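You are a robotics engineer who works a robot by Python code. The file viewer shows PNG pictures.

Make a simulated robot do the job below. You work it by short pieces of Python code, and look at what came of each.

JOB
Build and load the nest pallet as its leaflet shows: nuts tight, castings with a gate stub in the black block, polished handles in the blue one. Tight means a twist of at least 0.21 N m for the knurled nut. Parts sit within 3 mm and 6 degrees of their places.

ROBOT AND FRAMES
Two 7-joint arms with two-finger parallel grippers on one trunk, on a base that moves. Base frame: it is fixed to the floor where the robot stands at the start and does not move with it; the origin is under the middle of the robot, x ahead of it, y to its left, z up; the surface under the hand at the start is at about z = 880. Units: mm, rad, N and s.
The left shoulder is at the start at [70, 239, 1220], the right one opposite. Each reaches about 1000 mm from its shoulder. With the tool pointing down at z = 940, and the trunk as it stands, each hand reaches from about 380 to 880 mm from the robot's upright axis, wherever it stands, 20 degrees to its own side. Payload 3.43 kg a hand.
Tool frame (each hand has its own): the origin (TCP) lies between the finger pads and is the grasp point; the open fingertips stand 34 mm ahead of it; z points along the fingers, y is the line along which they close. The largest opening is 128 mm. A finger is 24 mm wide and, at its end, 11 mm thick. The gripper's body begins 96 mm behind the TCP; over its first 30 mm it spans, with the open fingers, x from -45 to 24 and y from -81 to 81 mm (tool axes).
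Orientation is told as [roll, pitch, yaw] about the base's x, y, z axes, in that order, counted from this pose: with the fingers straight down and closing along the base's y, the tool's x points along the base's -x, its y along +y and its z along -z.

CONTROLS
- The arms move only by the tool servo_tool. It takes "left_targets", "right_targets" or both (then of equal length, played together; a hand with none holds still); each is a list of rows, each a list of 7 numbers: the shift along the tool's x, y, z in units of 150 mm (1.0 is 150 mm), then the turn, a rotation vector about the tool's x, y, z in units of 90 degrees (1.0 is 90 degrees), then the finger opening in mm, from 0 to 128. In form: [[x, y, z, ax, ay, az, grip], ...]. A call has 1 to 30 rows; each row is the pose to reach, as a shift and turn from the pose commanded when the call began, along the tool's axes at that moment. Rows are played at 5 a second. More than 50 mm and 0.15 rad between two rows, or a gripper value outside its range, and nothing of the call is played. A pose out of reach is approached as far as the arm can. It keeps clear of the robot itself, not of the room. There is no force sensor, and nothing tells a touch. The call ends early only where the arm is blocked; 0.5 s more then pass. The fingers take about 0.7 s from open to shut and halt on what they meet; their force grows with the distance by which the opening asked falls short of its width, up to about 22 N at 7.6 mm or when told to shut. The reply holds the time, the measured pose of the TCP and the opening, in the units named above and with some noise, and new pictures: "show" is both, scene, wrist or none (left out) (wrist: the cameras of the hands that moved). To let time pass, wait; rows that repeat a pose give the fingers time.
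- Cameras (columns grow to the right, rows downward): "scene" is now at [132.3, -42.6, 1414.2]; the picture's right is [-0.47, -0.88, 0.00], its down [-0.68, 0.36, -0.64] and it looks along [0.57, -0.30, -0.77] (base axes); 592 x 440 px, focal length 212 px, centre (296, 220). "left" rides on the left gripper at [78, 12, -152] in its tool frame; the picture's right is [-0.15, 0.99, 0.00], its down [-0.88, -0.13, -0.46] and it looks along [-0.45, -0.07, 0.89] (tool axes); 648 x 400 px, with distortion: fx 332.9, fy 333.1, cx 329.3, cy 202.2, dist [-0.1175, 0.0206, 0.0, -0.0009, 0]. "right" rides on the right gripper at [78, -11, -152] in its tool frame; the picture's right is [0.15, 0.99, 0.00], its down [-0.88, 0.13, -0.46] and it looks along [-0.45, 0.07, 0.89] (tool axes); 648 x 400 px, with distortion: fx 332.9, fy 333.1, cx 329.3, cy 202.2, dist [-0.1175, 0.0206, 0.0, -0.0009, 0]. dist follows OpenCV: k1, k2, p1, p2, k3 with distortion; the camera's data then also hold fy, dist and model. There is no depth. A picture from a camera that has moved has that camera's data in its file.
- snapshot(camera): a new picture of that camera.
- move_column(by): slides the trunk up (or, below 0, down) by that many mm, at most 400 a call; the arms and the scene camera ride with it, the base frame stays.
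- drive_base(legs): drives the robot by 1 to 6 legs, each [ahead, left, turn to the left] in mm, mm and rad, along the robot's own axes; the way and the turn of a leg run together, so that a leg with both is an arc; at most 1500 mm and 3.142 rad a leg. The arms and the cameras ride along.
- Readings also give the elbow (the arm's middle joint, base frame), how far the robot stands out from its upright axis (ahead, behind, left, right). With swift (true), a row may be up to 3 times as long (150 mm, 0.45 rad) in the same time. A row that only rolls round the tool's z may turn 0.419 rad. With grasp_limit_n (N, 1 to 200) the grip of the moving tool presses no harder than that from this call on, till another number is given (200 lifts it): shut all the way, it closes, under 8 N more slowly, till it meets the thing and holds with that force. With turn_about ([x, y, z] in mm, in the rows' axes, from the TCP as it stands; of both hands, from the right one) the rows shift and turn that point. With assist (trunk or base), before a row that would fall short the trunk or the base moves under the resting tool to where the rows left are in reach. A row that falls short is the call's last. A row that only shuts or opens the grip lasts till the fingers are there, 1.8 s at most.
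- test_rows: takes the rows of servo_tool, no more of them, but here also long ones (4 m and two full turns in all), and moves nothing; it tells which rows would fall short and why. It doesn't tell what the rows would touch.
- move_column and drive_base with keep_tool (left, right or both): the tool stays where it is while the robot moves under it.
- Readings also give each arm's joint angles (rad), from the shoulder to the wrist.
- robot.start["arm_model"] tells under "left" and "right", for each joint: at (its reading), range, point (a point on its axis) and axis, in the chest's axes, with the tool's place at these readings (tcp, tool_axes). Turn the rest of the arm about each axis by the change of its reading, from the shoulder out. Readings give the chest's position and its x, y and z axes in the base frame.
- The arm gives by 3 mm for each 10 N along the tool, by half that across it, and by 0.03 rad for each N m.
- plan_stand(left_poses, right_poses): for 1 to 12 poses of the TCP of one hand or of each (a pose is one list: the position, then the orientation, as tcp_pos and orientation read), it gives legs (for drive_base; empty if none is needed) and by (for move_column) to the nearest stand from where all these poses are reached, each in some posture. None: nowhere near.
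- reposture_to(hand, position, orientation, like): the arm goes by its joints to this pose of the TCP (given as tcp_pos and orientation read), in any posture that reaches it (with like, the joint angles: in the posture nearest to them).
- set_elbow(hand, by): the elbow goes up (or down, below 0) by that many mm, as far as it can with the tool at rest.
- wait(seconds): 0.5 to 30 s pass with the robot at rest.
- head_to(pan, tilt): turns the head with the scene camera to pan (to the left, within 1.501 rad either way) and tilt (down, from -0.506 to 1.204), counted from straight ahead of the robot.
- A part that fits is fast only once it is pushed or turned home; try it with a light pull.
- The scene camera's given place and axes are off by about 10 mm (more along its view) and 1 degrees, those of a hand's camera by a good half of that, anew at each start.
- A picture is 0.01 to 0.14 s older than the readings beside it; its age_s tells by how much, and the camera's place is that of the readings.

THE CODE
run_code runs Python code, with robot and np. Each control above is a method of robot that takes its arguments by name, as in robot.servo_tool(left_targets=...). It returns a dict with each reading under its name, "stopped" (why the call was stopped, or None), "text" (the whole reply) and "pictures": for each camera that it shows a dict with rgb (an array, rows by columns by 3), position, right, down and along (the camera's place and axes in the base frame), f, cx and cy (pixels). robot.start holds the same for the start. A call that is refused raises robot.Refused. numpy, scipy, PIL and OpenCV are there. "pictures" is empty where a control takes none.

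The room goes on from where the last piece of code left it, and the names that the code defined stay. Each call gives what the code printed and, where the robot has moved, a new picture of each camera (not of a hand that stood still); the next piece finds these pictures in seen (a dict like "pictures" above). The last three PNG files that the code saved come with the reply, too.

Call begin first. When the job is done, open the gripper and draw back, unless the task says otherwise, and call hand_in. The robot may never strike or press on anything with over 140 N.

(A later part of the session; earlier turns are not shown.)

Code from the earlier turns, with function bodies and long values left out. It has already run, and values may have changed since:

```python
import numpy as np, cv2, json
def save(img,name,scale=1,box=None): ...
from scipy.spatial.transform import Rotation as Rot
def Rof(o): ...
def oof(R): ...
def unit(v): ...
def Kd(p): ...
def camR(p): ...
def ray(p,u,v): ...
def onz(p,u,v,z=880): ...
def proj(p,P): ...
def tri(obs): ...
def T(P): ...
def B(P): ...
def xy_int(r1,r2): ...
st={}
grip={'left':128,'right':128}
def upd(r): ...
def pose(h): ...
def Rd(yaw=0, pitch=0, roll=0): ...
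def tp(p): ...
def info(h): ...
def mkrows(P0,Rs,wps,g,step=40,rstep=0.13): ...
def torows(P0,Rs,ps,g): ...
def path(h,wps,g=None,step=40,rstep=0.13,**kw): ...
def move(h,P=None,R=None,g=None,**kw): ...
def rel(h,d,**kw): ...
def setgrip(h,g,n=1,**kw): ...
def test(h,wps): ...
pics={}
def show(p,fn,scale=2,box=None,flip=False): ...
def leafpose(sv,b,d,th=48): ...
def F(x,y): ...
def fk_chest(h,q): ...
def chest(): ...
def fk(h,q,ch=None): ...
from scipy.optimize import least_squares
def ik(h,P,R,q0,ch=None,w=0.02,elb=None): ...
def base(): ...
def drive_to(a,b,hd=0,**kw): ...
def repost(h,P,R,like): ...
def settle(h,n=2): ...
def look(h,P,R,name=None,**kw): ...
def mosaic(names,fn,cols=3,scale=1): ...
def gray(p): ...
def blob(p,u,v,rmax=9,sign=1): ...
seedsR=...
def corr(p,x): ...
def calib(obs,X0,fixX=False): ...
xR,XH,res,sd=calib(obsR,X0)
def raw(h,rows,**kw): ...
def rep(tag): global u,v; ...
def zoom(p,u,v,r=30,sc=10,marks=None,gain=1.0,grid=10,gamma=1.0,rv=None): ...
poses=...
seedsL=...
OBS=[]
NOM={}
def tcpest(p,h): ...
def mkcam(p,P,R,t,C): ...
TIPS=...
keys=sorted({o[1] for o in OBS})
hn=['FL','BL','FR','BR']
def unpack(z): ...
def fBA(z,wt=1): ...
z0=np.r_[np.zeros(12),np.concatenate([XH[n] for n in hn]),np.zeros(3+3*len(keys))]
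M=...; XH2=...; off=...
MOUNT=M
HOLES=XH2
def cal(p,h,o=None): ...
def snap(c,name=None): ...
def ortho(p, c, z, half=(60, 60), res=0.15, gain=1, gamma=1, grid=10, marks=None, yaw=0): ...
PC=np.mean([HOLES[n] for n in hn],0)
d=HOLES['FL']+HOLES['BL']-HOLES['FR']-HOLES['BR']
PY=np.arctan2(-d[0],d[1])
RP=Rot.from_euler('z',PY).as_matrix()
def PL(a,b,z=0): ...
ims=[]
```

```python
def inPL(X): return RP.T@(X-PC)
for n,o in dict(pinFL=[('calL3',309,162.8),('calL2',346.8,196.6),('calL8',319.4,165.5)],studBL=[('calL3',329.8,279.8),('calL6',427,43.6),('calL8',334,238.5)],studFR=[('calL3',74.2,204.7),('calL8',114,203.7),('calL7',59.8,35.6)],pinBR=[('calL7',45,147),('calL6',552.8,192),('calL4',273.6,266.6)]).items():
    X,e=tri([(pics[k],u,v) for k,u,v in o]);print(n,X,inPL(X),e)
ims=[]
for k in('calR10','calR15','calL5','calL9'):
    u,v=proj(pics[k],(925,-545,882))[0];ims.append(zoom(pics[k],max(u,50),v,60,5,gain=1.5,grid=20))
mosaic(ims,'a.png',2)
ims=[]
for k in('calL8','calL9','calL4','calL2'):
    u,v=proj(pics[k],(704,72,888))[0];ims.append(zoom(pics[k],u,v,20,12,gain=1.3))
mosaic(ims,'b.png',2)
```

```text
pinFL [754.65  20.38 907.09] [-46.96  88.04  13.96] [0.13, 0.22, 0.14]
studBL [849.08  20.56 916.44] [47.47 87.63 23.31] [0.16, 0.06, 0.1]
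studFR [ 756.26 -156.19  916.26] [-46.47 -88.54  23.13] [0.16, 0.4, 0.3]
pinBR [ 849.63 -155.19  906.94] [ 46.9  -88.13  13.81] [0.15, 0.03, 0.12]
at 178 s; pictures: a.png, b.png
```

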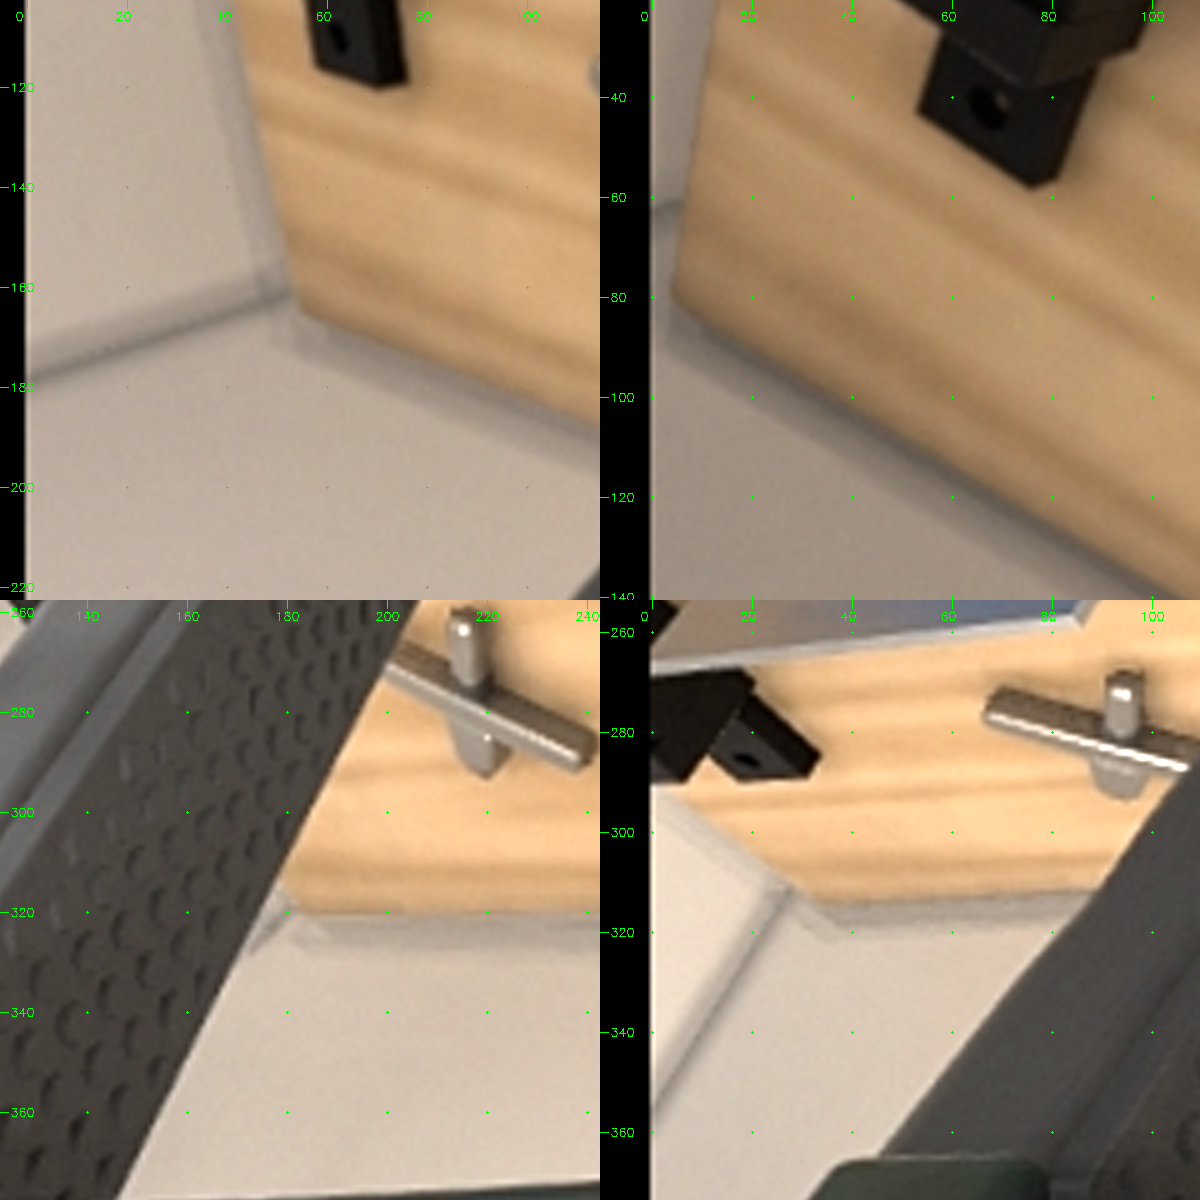

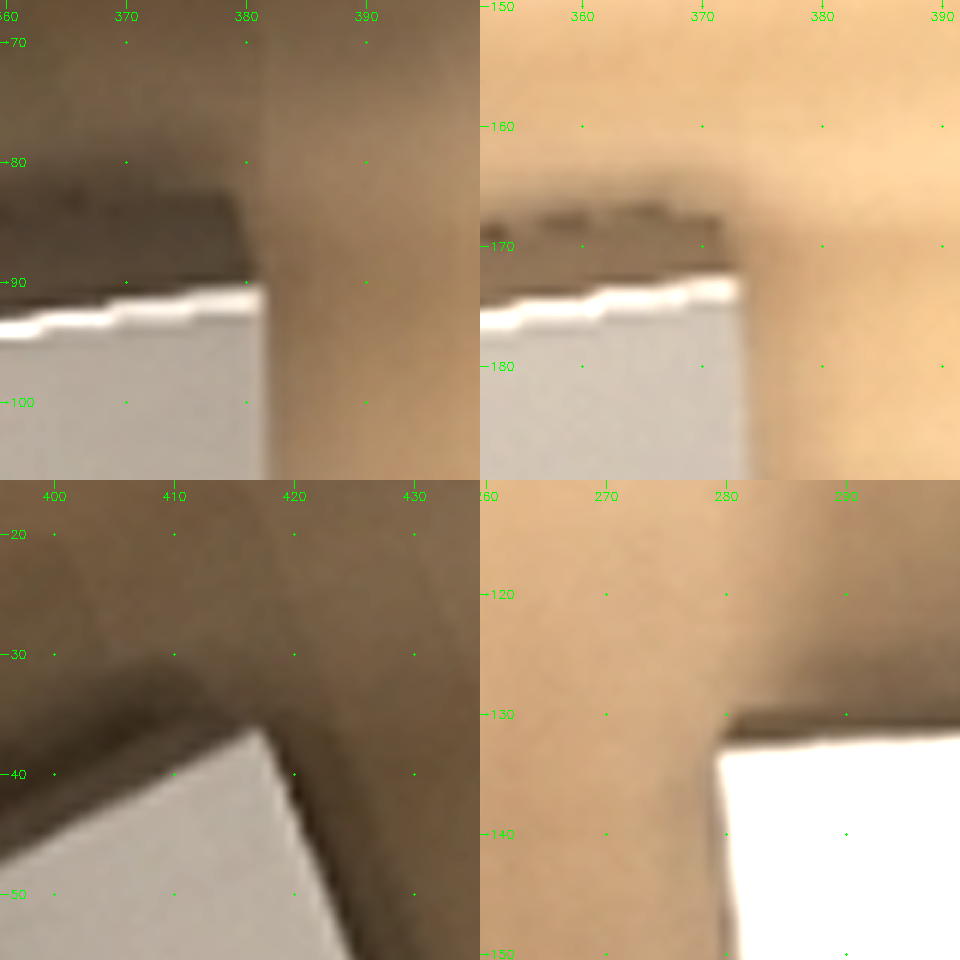

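```python
print(tri([(pics['calR10'],54.5,165),(pics['calR15'],4,80),(pics['calL5'],182,320),(pics['calL9'],33,314.5)]))
print('plate corner top',tri([(pics['calL8'],381.5,91.8),(pics['calL9'],373,173.8),(pics['calL4'],417.2,36.2),(pics['calL2'],279.2,133.2)]))
print('bottom',tri([(pics['calL8'],378.7,82.7),(pics['calL9'],371.3,167.6),(pics['calL2'],280.5,130)]))
for k,uv in (('calL8',(378.7,82.7)),('calL9',(371.3,167.6))):
    o,d=ray(pics[k],*uv);print(o+d*(703.3-o[0])/d[0])
def calS(p,h):
    q=dict(p);C=camR(p);R=C@NOM[h][1].T;q['tcp']=(p['position']-R@NOM[h][0],R);return cal(q,h)
for k,h in(('R0','right'),('R1','right'),('L0','left'),('L1','left')): pics[k]=calS(pics[k],h)
rs=[ray(pics['calR10'],0,178.5),ray(pics['calR10'],40,164.5),ray(pics['calR15'],2,63),ray(pics['calL5'],176,324),ray(pics['calL9'],2,354.5),ray(pics['calL9'],22,320),ray(pics['R0'],648-1250/2-.5,400-465/2-.5)]
A=[];b_=[]
for o,d in rs:
    n=unit([-d[1],d[0]]);A.append(n);b_.append(n@o[:2])
x,*_=np.linalg.lstsq(np.array(A),np.array(b_),rcond=None);print(x,np.array(A)@x-b_)
print([o[:2] for o,d in rs])
```

```text
(array([ 930.59, -553.89,  879.9 ]), [1.36, 0.59, 1.86, 0.96])
plate corner top (array([703.86,  71.79, 894.27]), [0.21, 0.31, 0.64, 0.31])
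bottom (array([703.76,  71.55, 883.38]), [0.09, 0.26, 0.21])
[703.3   71.47 883.92]
[703.3   71.27 884.27]
[ 937.39 -581.94] [ 0.18  1.45  1.39 -0.13 -2.4  -0.49  0.07]
[array([698.51, -27.34]), array([698.51, -27.34]), array([ 614.15, -301.54]), array([688.69,  62.13]), array([487.09,  41.85]), array([487.09,  41.85]), array([ 526.96, -253.44])]
at 178 s; pictures: none, as the robot has not moved
```

```python
ZT=883.2
move('left',(600,380,1150),Rd(0));info('left')
move('right',(620,-170,1100),Rd(0));info('right')
drive_to(-70,230);info('right')
poses=[((400,-125,1020),Rd(0)),((370,-60,1000),Rd(0,-15)),((375,-190,1000),Rd(0,-15)),((370,-125,1020),Rd(-70))]
for i,(P,R) in enumerate(poses):
    look('right',P,R,'bl%d'%i);info('right')
mosaic(['bl%d'%i for i in range(4)],'a.png',2)
save(ortho(pics['bl0'],(375,-125),ZT+10,(45,125),0.18),'b.png')
```

```text
left P [ 599.32  378.9  1152.5 ] rpy [-0.11 -0.23 -0.29] gap 128.1 q [ 1.75  0.74 -1.35  2.13  1.86 -1.78  1.42] elb [ 518.  701. 1312.] t 180.8 
right P [ 619.28 -171.46 1100.8 ] rpy [-0.11 -0.29  0.17] gap 127.9 q [ 1.84  1.15 -1.63  2.08  1.75 -1.68  0.95] elb [ 393. -425. 1296.] t 182.2 
base (array([-76.22, 236.35]), 0.006999999999999951) None
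right P [ 425.21 -131.43 1100.3 ] rpy [ 0.17 -0.06 -0.06] gap 127.9 q [ 1.84  1.15 -1.63  2.08  1.76 -1.68  0.94] elb [ 199. -383. 1295.] t 184.6 
right P [ 399.3  -125.83 1018.4 ] rpy [ 0.17 -0.17 -0.06] gap 127.9 q [ 1.7   1.2  -1.67  2.2   1.61 -1.55  1.  ] elb [ 189. -392. 1262.] t 186.2 
right P [ 369.25  -58.32 1000.6 ] rpy [ -0.34 -15.18   0.17] gap 127.9 q [ 1.61  1.14 -1.7   2.52  1.24 -1.46  1.41] elb [ 209. -382. 1255.] t 187.7 
right P [ 377.26 -192.76 1002.2 ] rpy [ -0.11 -14.67   0.06] gap 127.9 q [ 1.59  1.47 -1.66  2.35  1.32 -1.37  0.91] elb [  77. -430. 1249.] t 189.7 
right P [ 371.33 -123.   1020.7 ] rpy [ -0.06  -0.06 -69.67] gap 127.9 q [ 1.58  1.23 -1.55  2.29  1.59 -1.59  2.27] elb [ 170. -400. 1253.] t 192.9
at 193 s; pictures: scene, right, left, a.png, b.png
```

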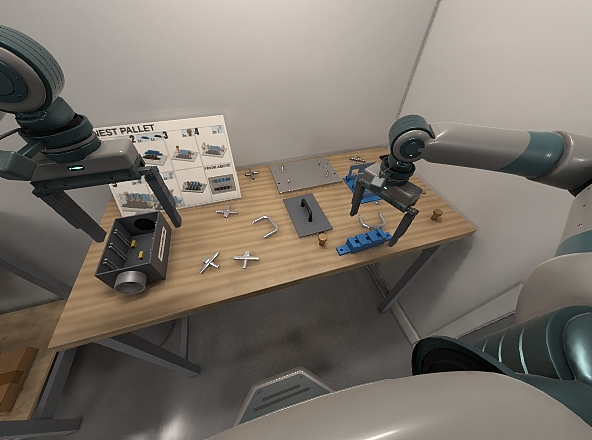

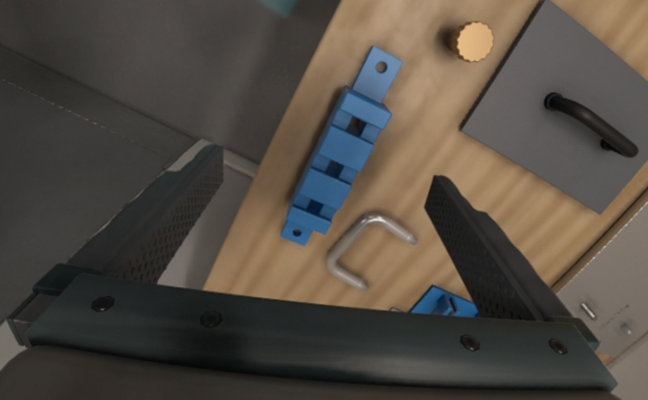

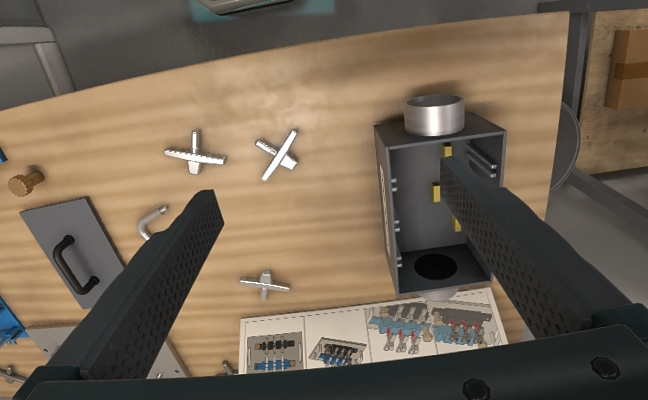

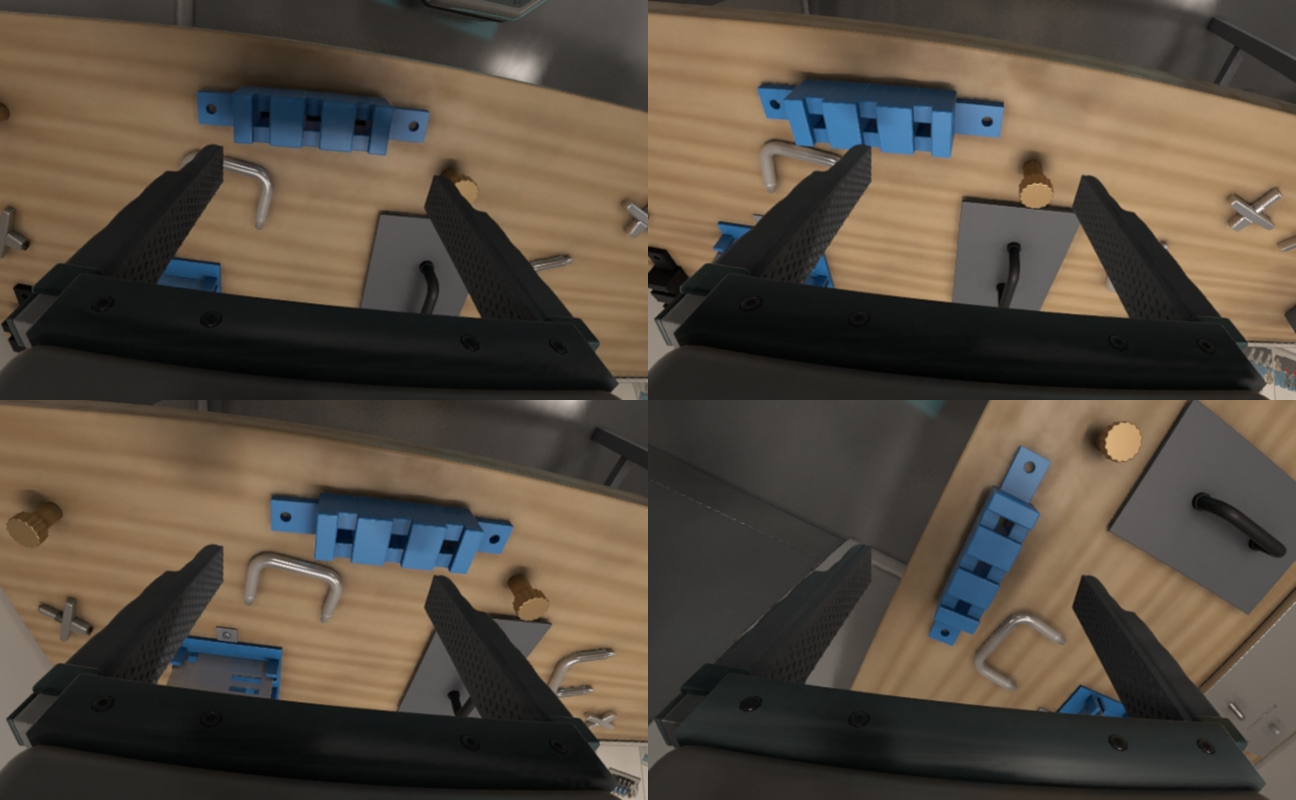

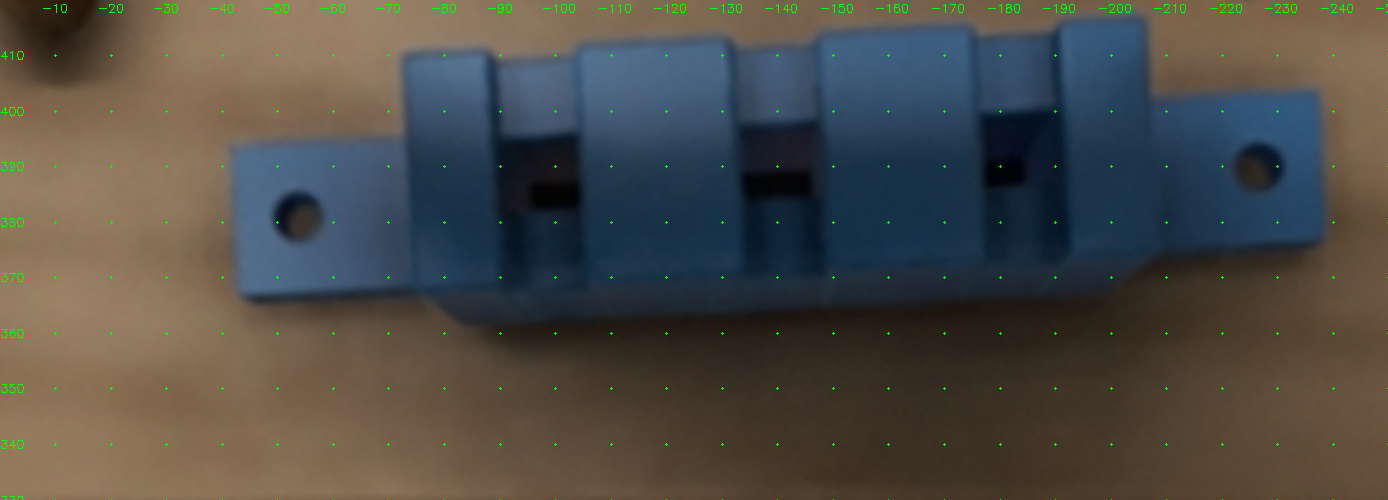

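```python
save(zoom(pics['bl1'],233,120,130,6,gain=1.5,rv=52),'a.png')
save(zoom(pics['bl2'],392,132,130,6,gain=1.5,rv=52),'b.png')
save(zoom(pics['bl3'],342,145,72,6,gain=1.5,rv=105),'c.png')
```

```text
at 193 s; pictures: a.png, b.png, c.png
```

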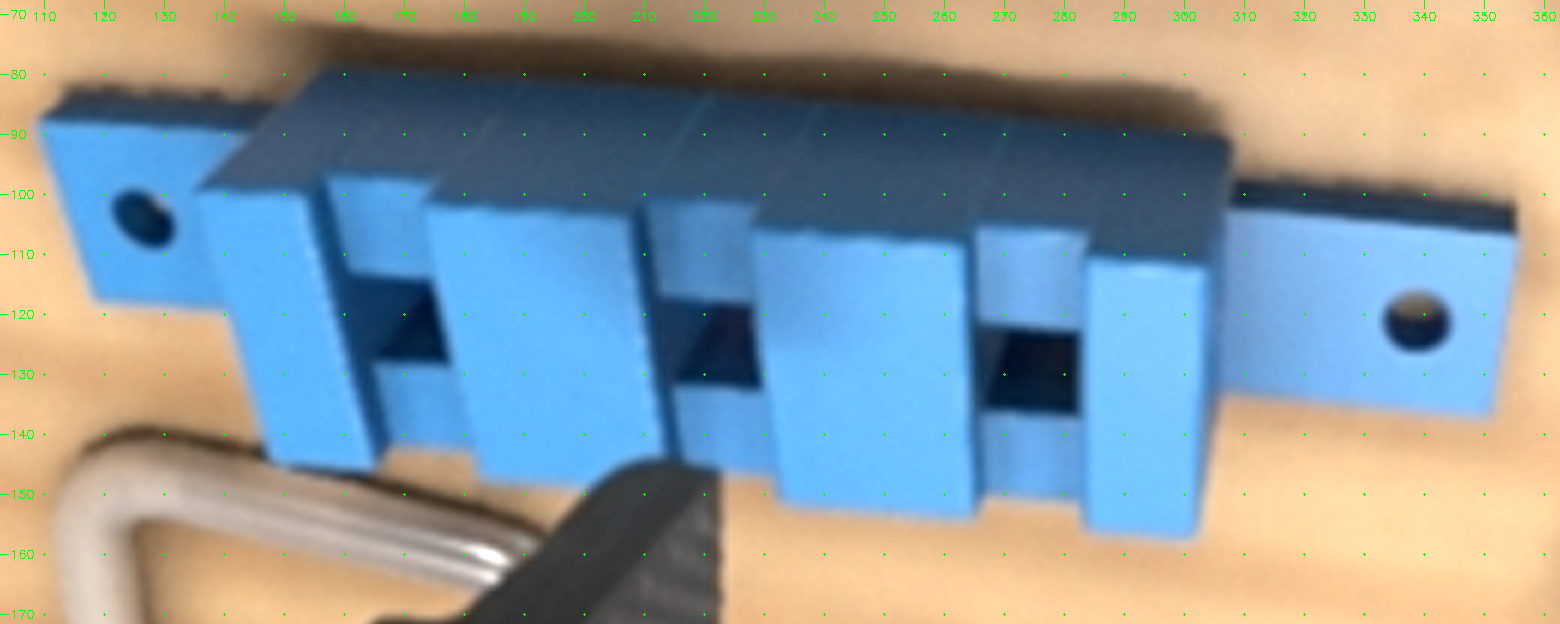

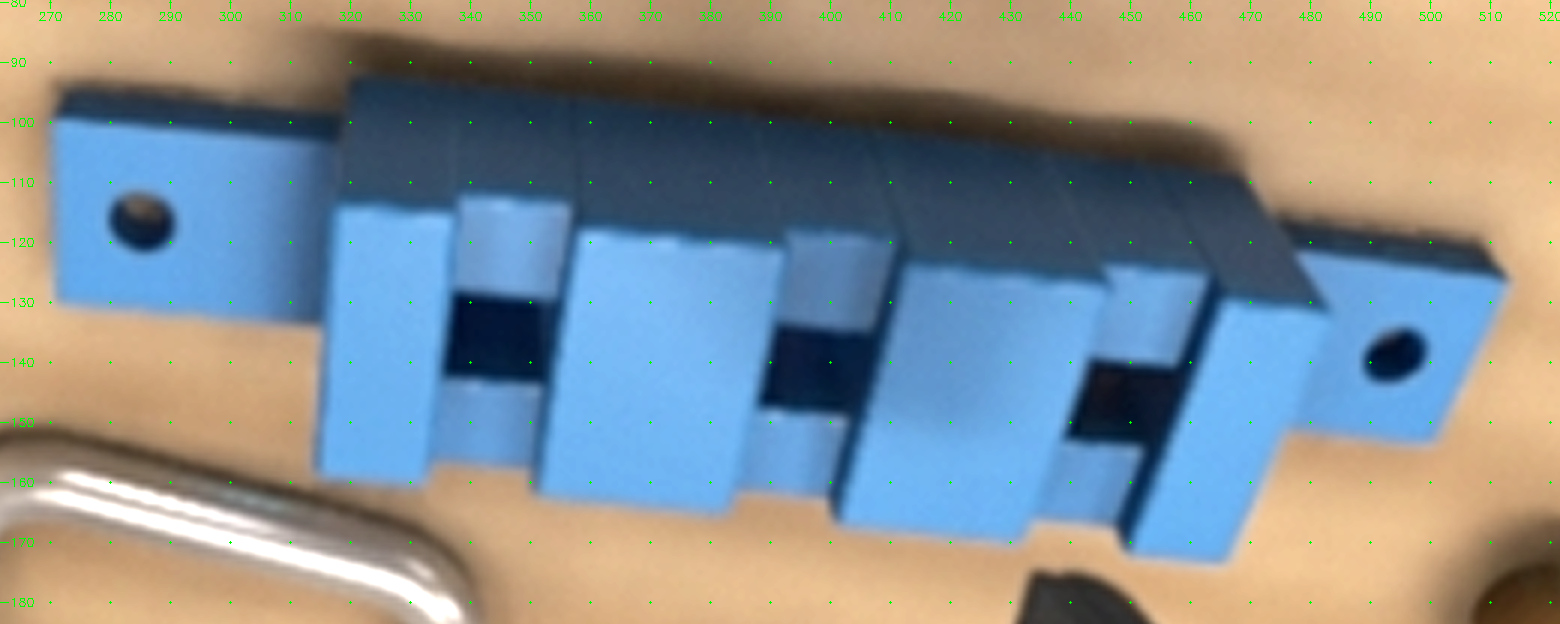

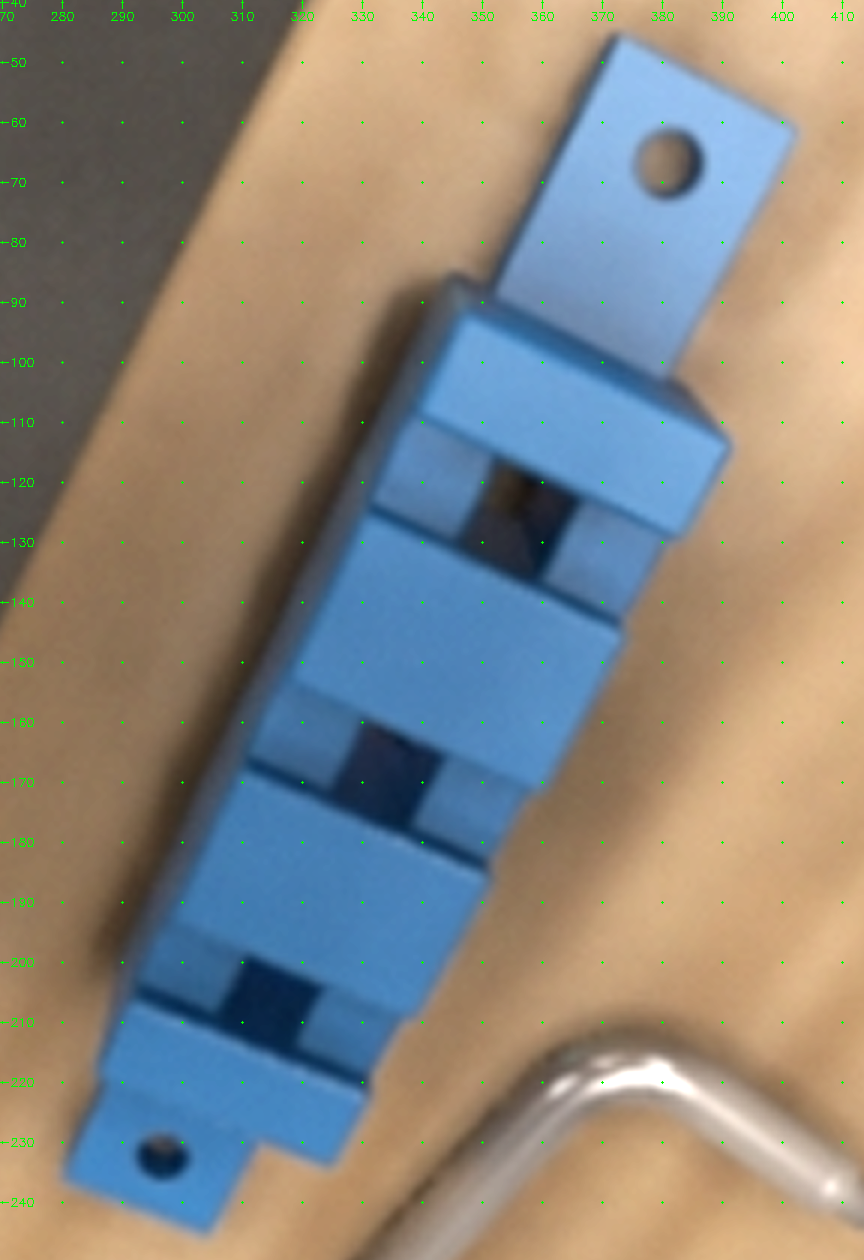

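```python
pts=dict(holeL=[(338.8,121.2),(494,138.8),(381.2,66.8)],holeR=[(126.8,104.2),(285.3,116.6),(296.8,232.3)],
 topFL=[(303.5,112),(482.5,131.5),(346.5,91.5)],topBL=[(302,157.5),(466,173.7),(391.7,114)],topFR=[(135.7,99),(317.5,114),(286.5,218)],topBR=[(148,145),(314.5,159.3),(325,234)],
 earFL=[(355.5,106.7),(513,126.3),(372.7,45.3)],earBL=[(351.2,137),(500.8,153.3),(402.3,61.3)],earFR=[(109.2,87.7),(270.7,99.3),(280.3,235.8)],earBR=[(118.5,117.8),(271.3,130),(304.3,245.3)],
 botFL=[(307.5,91),(468,109.3),(345,85)],
 g1F=[(283.7,106.3),(462.3,125),None],g1H=[(282.5,122.5),(458,141),None],g1H2=[(282.3,136.7),(452.3,154),None],g3F=[(157.3,97),(338,112.3),None],g3t=[(174,101.5),(358,117.7),None],g2t=[(208.5,103.7),(392.3,121.3),None],g2u=[(228.5,106),(412.3,123.3),(311,168)])
BX={}
for n,l in pts.items():
    X,e=tri([(pics['bl%d'%(i+1)],*uv) for i,uv in enumerate(l) if uv]);BX[n]=X
c=(BX['holeL']+BX['holeR'])/2;d=BX['holeL']-BX['holeR'];yw=np.arctan2(-d[0],d[1]);print(c,np.degrees(yw),np.linalg.norm(d))
Rb=Rot.from_euler('z',yw).as_matrix()
for n,X in BX.items(): print(n,X,Rb.T@(X-[c[0],c[1],ZT]))
```

```text
[ 387.73 -141.13  887.23] 3.181141832460975 177.42574236587745
holeL [382.81 -52.56 887.49] [ 0.   88.71  4.29]
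holeR [ 392.65 -229.71  886.96] [  0.   -88.71   3.76]
topFL [364.68 -80.73 914.55] [-19.66  61.59  31.35]
topBL [403.77 -78.17 915.44] [19.5  61.97 32.24]
topFR [ 372.1  -203.99  913.65] [-19.1  -61.89  30.45]
topBR [ 410.7  -201.67  915.42] [ 19.58 -61.71  32.22]
earFL [368.16 -41.71 887.42] [-14.02 100.35   4.22]
earBL [395.39 -40.11 888.04] [ 13.26 100.45   4.84]
earFR [ 379.59 -242.24  886.19] [ -13.73 -100.5     2.99]
earBR [ 406.76 -240.64  887.09] [  13.48 -100.41    3.89]
botFL [365.32 -80.83 877.49] [-19.03  61.45  -5.71]
g1F [365.42 -95.46 908.9 ] [-19.74  46.85  25.7 ]
g1H [377.09 -95.21 912.43] [-8.08 46.45 29.23]
g1H2 [389.64 -94.79 911.78] [ 4.47 46.16 28.58]
g3F [ 371.08 -189.39  908.77] [-19.3  -47.25  25.57]
g3t [ 370.67 -174.76  913.34] [-18.9  -32.63  30.14]
g2t [ 369.61 -149.4   912.56] [-18.55  -7.25  29.36]
g2u [ 365.21 -138.32  923.59] [-22.33   4.06  40.39]
at 193 s; pictures: none, as the robot has not moved
```

```python
ZT=880.0
def blockfit(p,sL,sR,z=890):
    o=[]
    for S in(sL,sR):
        u,v=proj(p,S)[0];dist=np.linalg.norm(S-p['position']);u,v,ax=blob(p,u,v,rmax=4.7*333/dist+2);o.append(onz(p,u,v,z))
    d=o[0]-o[1];return (o[0]+o[1])/2,np.degrees(np.arctan2(-d[0],d[1])),np.linalg.norm(d)
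for k in('bl0','bl1','bl2','bl3'): print(blockfit(pics[k],BX['holeL']+[0,0,1],BX['holeR']+[0,0,1],889.5))
p=look('right',(387,-141,975),Rd(3.2),'bl4');info('right')
def wire_block(c,yw):
    Rb=Rot.from_euler('z',yw,degrees=True).as_matrix();L=[]
    def rect(a,b0,b1,z): 
        q=[(-a,b0,z),(a,b0,z),(a,b1,z),(-a,b1,z),(-a,b0,z)];L.append(np.array(q)@Rb.T+c)
    for b0,b1 in((-61.5,-46.5),(-32.5,-7),(7,32.5),(46.5,61.5)): rect(19,b0,b1,36.5)
    rect(13.5,61.5,100,9.5);rect(13.5,-100,-61.5,9.5)
    for s_ in(1,-1): L.append(np.array([(4.5*np.cos(t),s_*88+4.5*np.sin(t),9.5) for t in np.linspace(0,2*np.pi,17)])@Rb.T+c)
    return L
def overlay(p,L,u=None,v=None,r=60,rv=None,sc=6,gain=1.3,gamma=1.0,grid=0,col=(255,0,0)):
    if u is None: u,v=proj(p,np.vstack(L)).mean(0)
    rv=rv or r;im=zoom(p,u,v,r,sc,gain=gain,grid=grid,rv=rv,gamma=gamma);u0,v0=int(round(u))-r,int(round(v))-rv
    for l in L:
        l=np.array(l,float);l=np.vstack([np.linspace(l[i],l[i+1],6) for i in range(len(l)-1)])
        q=(proj(p,l)-(u0,v0)+0.5)*sc-0.5
        cv2.polylines(im,[np.round(q*16).astype(np.int32)],False,col,1,cv2.LINE_AA,4)
    return im
save(overlay(p,wire_block(np.array([387,-141,880]),3.2),r=150,rv=60,sc=5),'a.png')
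```

```text
(array([ 386.21, -140.21,  889.5 ]), np.float64(2.959134667577967), np.float64(175.28649360001396))
(array([ 385.82, -140.56,  889.5 ]), np.float64(3.101909977489039), np.float64(175.31308912970508))
(array([ 387.12, -141.51,  889.5 ]), np.float64(2.9488112177564143), np.float64(176.25889599103357))
(array([ 387.04, -140.57,  889.5 ]), np.float64(3.2230790210456903), np.float64(176.40180157385927))
right P [ 385.01 -143.32  975.7 ] rpy [ 0.23 -0.34  3.04] gap 127.9 q [ 1.46  1.25 -1.56  2.22  1.49 -1.51  0.92] elb [ 166. -401. 1233.] t 196.1
at 196 s; pictures: scene, right, a.png
```

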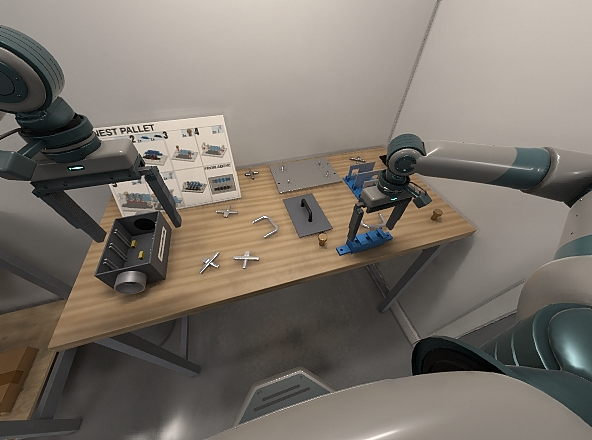

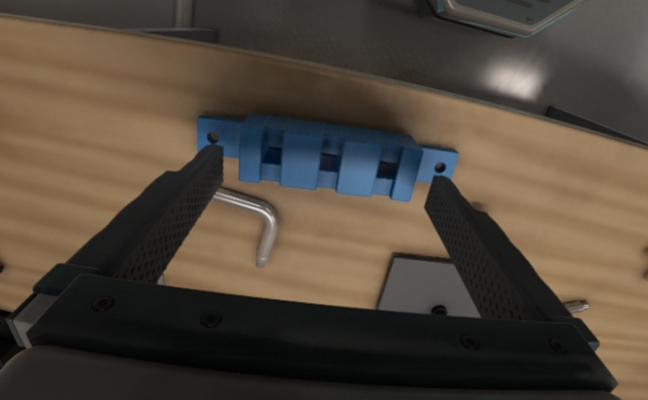

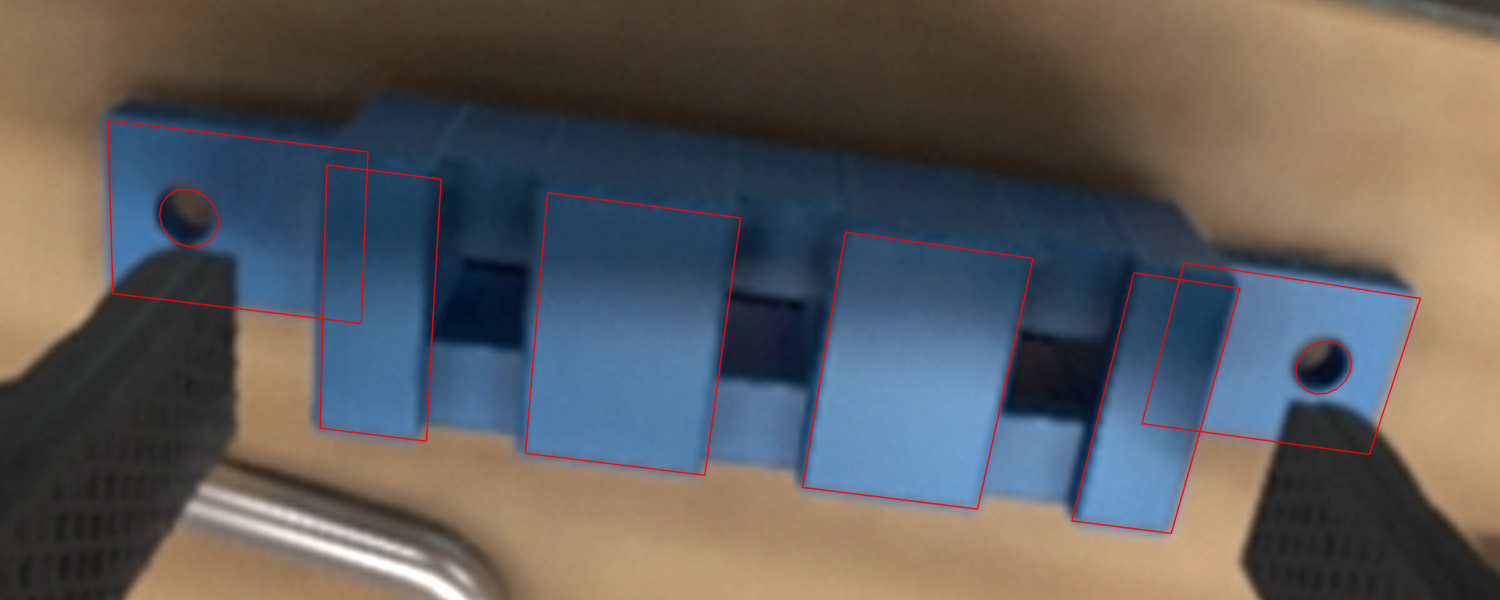

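```python
cmd={h:pose(h) for h in('left','right')}
def sync(h=None):
    for k in([h] if h else('left','right')): cmd[k]=pose(k)
def blend(h,al=0.3):
    P,R=pose(h);Pc,Rc=cmd[h]
    cmd[h]=(Pc+al*(P-Pc),Rc@Rot.from_rotvec(al*Rot.from_matrix(Rc.T@R).as_rotvec()).as_matrix())
def path(h,wps,g=None,step=40,rstep=0.13,free=True,hold=0,**kw):
    if g is not None: grip[h]=g
    P0,Rs=cmd[h]
    ps=mkrows(P0,Rs,wps,grip[h],step,rstep);ps+= [ps[-1]]*hold
    while ps:
        n=1
        while n<min(28,len(ps)) and Rot.from_matrix(Rs.T@ps[n][1]).magnitude()<2.9: n+=1
        c=ps[:n];ps=ps[n:]
        r=upd(robot.servo_tool(**{h+'_targets':torows(P0,Rs,c,grip[h])},show='none',**kw))
        P0,Rs=c[-1];cmd[h]=(P0,Rs)
        P,R=pose(h);e=np.linalg.norm(P-P0);er=Rot.from_matrix(Rs.T@R).magnitude()
        if r['stopped'] or (free and (e>6 or er>0.04)):
            print('STOPPED/SHORT',r['stopped'],P-P0,er,[l for l in r['text'].split('\n') if 'short' in l]);sync(h);return False
    if free: blend(h)
    return True
def move(h,P=None,R=None,g=None,**kw):
    P0,Rs=cmd[h];return path(h,[(P0 if P is None else P,Rs if R is None else R)],g,**kw)
def rel(h,d,yaw=0,**kw):
    P0,Rs=cmd[h];return path(h,[(P0+np.array(d,float),Rot.from_euler('z',yaw,degrees=True).as_matrix()@Rs)],**kw)
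def look(h,P,R,name=None,**kw):
    move(h,P,R,hold=2,**kw);return snap(h,name)
_drive_to=drive_to
def drive_to(*a,**k): _drive_to(*a,**k);sync()
_repost=repost
def repost(h,*a): r=_repost(h,*a);sync(h);return r
def blockfit2(p,c,yw,z):
    Rb=Rot.from_euler('z',yw,degrees=True).as_matrix()
    return blockfit(p,np.array([c[0],c[1],z])+Rb@[0,88,0],np.array([c[0],c[1],z])+Rb@[0,-88,0],z)
c,yw,Lh=blockfit2(p,(387,-141),3.2,889.5);print(c,yw,Lh,p['tcp'][0])
d=c-p['tcp'][0];P0=cmd['right'][0]
p=look('right',(P0[0]+d[0],P0[1]+d[1],956),Rd(3.1),'bl5');info('right')
save(overlay(p,wire_block(np.array([p['tcp'][0][0],p['tcp'][0][1],880]),3.1),r=160,rv=60,sc=5),'a.png')
```

```text
[ 386.44 -141.7   889.5 ] 3.171608339453389 176.09135358102876 [ 384.93 -143.17  974.78]
right P [ 386.15 -140.2   955.2 ] rpy [-0.11  0.06  3.04] gap 127.9 q [ 1.42  1.24 -1.57  2.21  1.44 -1.49  0.93] elb [ 170. -400. 1222.] t 197.0
at 197 s; pictures: scene, right, a.png
```

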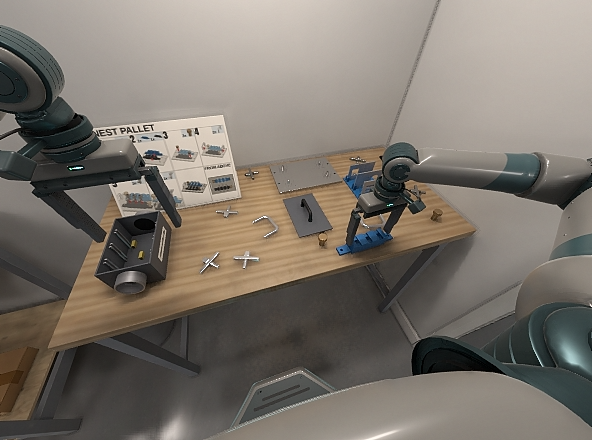

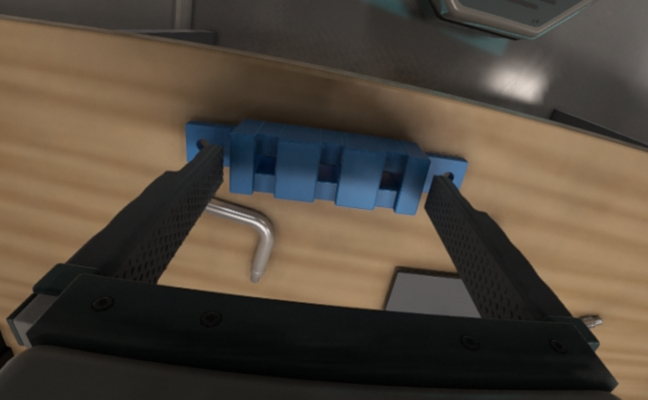

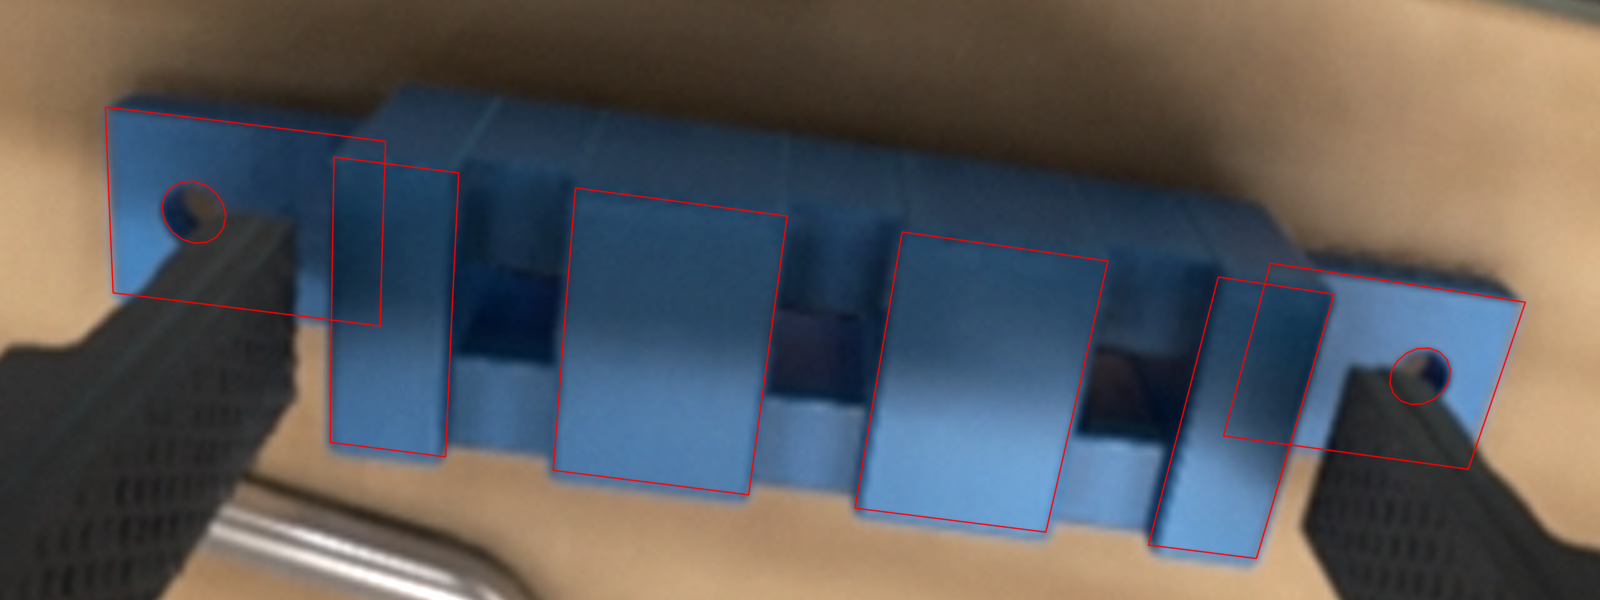

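```python
rel('right',(0.5,-0.3,-27),step=8,hold=1);info('right')
p=snap('right','bl6')
print(setgrip('right',100,3));info('right')
p2=snap('right','bl7')
save(np.vstack([overlay(q,wire_block(np.array([q['tcp'][0][0],q['tcp'][0][1],880]),3.1),r=180,rv=60,sc=4) for q in(p,p2)]),'a.png')
```

```text
right P [ 385.   -140.81  925.4 ] rpy [0.   0.06 3.04] gap 127.9 q [ 1.37  1.23 -1.59  2.19  1.39 -1.44  0.93] elb [ 170. -401. 1214.] t 198.3 
123.9
right P [ 385.15 -140.64  925.4 ] rpy [-0.11  0.17  3.04] gap 123.9 q [ 1.37  1.23 -1.59  2.19  1.39 -1.44  0.93] elb [ 170. -401. 1214.] t 199.2
at 199 s; pictures: scene, right, a.png
```

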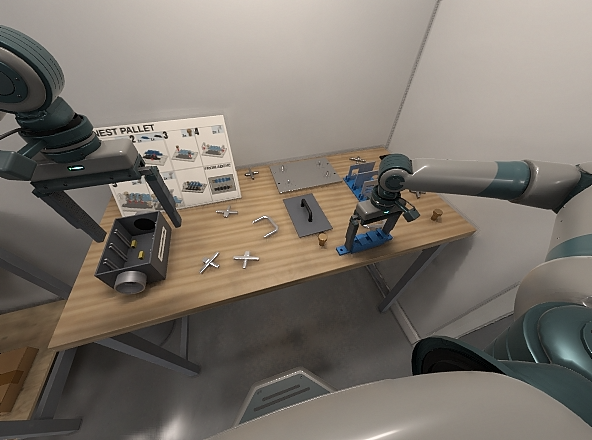

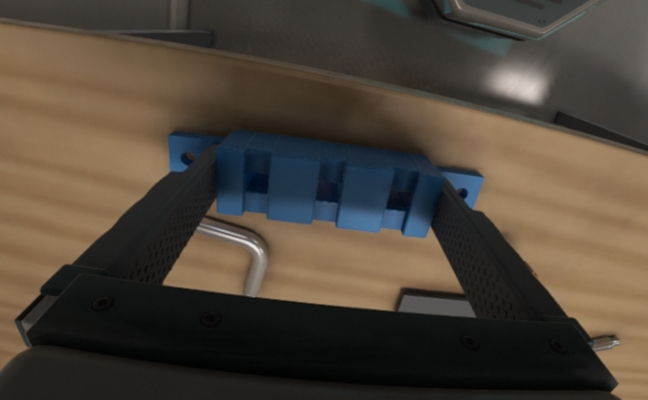

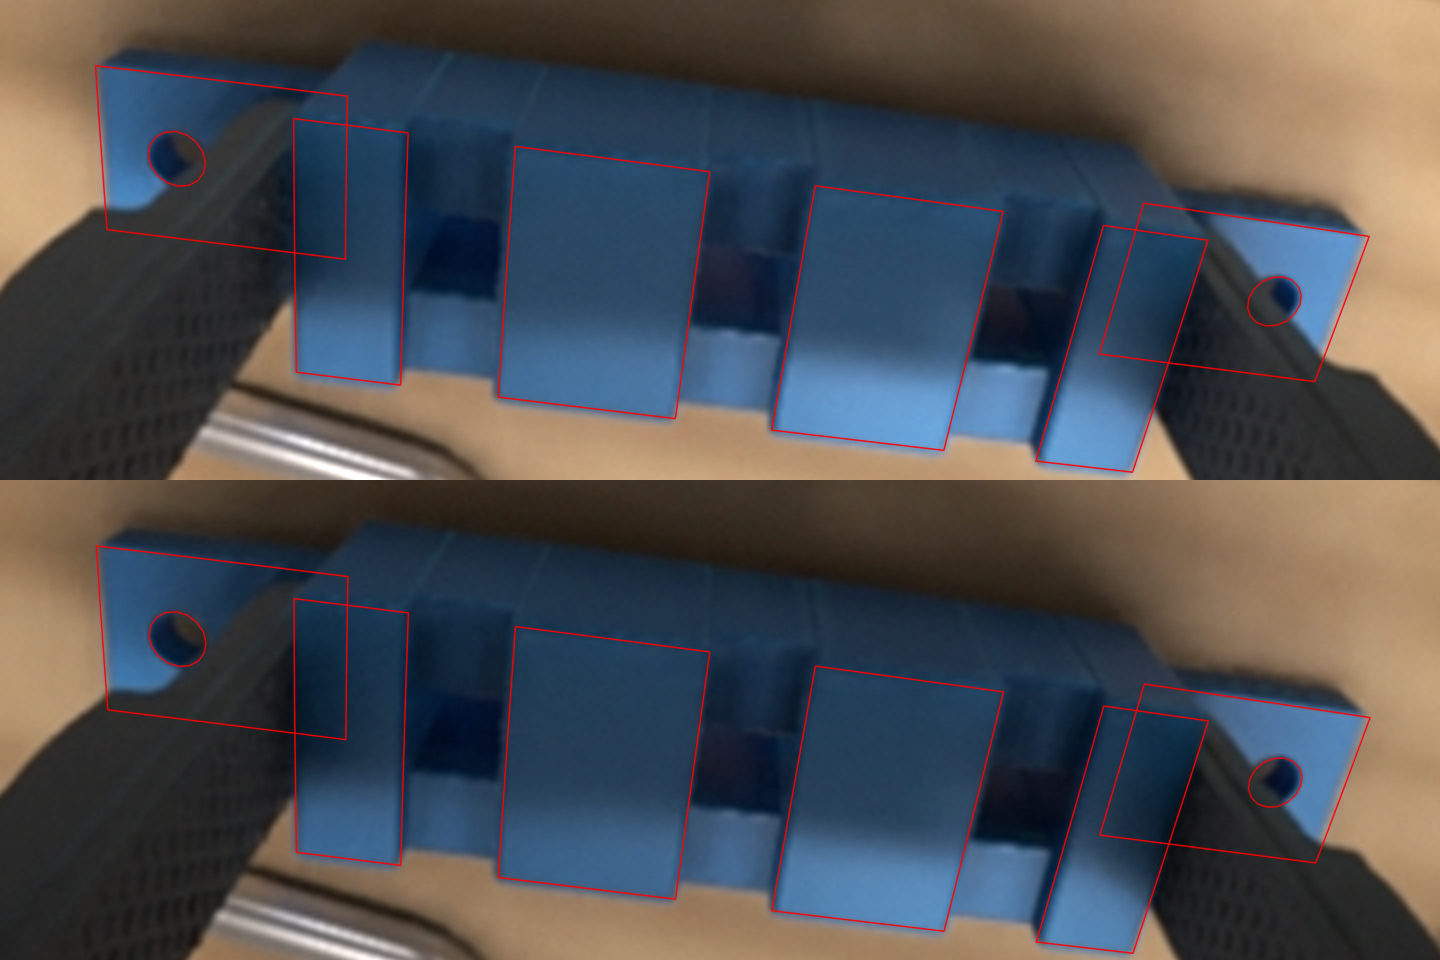

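```python
print(cmd['right'][0],p2['tcp'][0])
rel('right',(0,0,30),step=15);move('right',(450,-60,1060),Rd(0.36));info('right')
move('right',(520,-20,1060),Rd(0.36));info('right')
drive_to(140,190);info('right');info('left')
p=look('right',PL(10,0,125),Rd(0.36),'bl8');info('right')
save(p['rgb'],'a.png',2)
```

```text
[ 386.34 -141.4   927.75] [ 385.42 -140.92  925.49]
right P [ 451.03  -59.9  1059.1 ] rpy [0.   0.34 0.34] gap 123.9 q [ 1.58  0.97 -1.44  2.06  1.64 -1.69  1.1 ] elb [ 270. -339. 1257.] t 201.5 
right P [ 519.58  -20.99 1059.2 ] rpy [ 0.11 -0.    0.34] gap 123.9 q [ 1.57  0.81 -1.44  1.84  1.6  -1.7   1.04] elb [ 319. -292. 1254.] t 202.7 
base (array([140.56, 189.55]), 0.00599999999999995) None
right P [ 737.46  -64.05 1058.5 ] rpy [-0.11  0.17  0.4 ] gap 123.9 q [ 1.57  0.81 -1.44  1.84  1.6  -1.7   1.04] elb [ 534. -337. 1256.] t 205.1 
left P [ 623.83  375.75 1151.4 ] rpy [ 0.11  0.17 -0.11] gap 128.1 q [ 1.74  0.74 -1.36  2.13  1.85 -1.77  1.42] elb [ 539.  694. 1313.] t 205.1 
right P [ 811.78  -67.8  1019.2 ] rpy [0.   0.06 0.46] gap 123.9 q [ 1.52  0.7  -1.46  1.56  1.52 -1.65  0.85] elb [ 562. -302. 1233.] t 206.4
at 206 s; pictures: scene, right, left, a.png
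```

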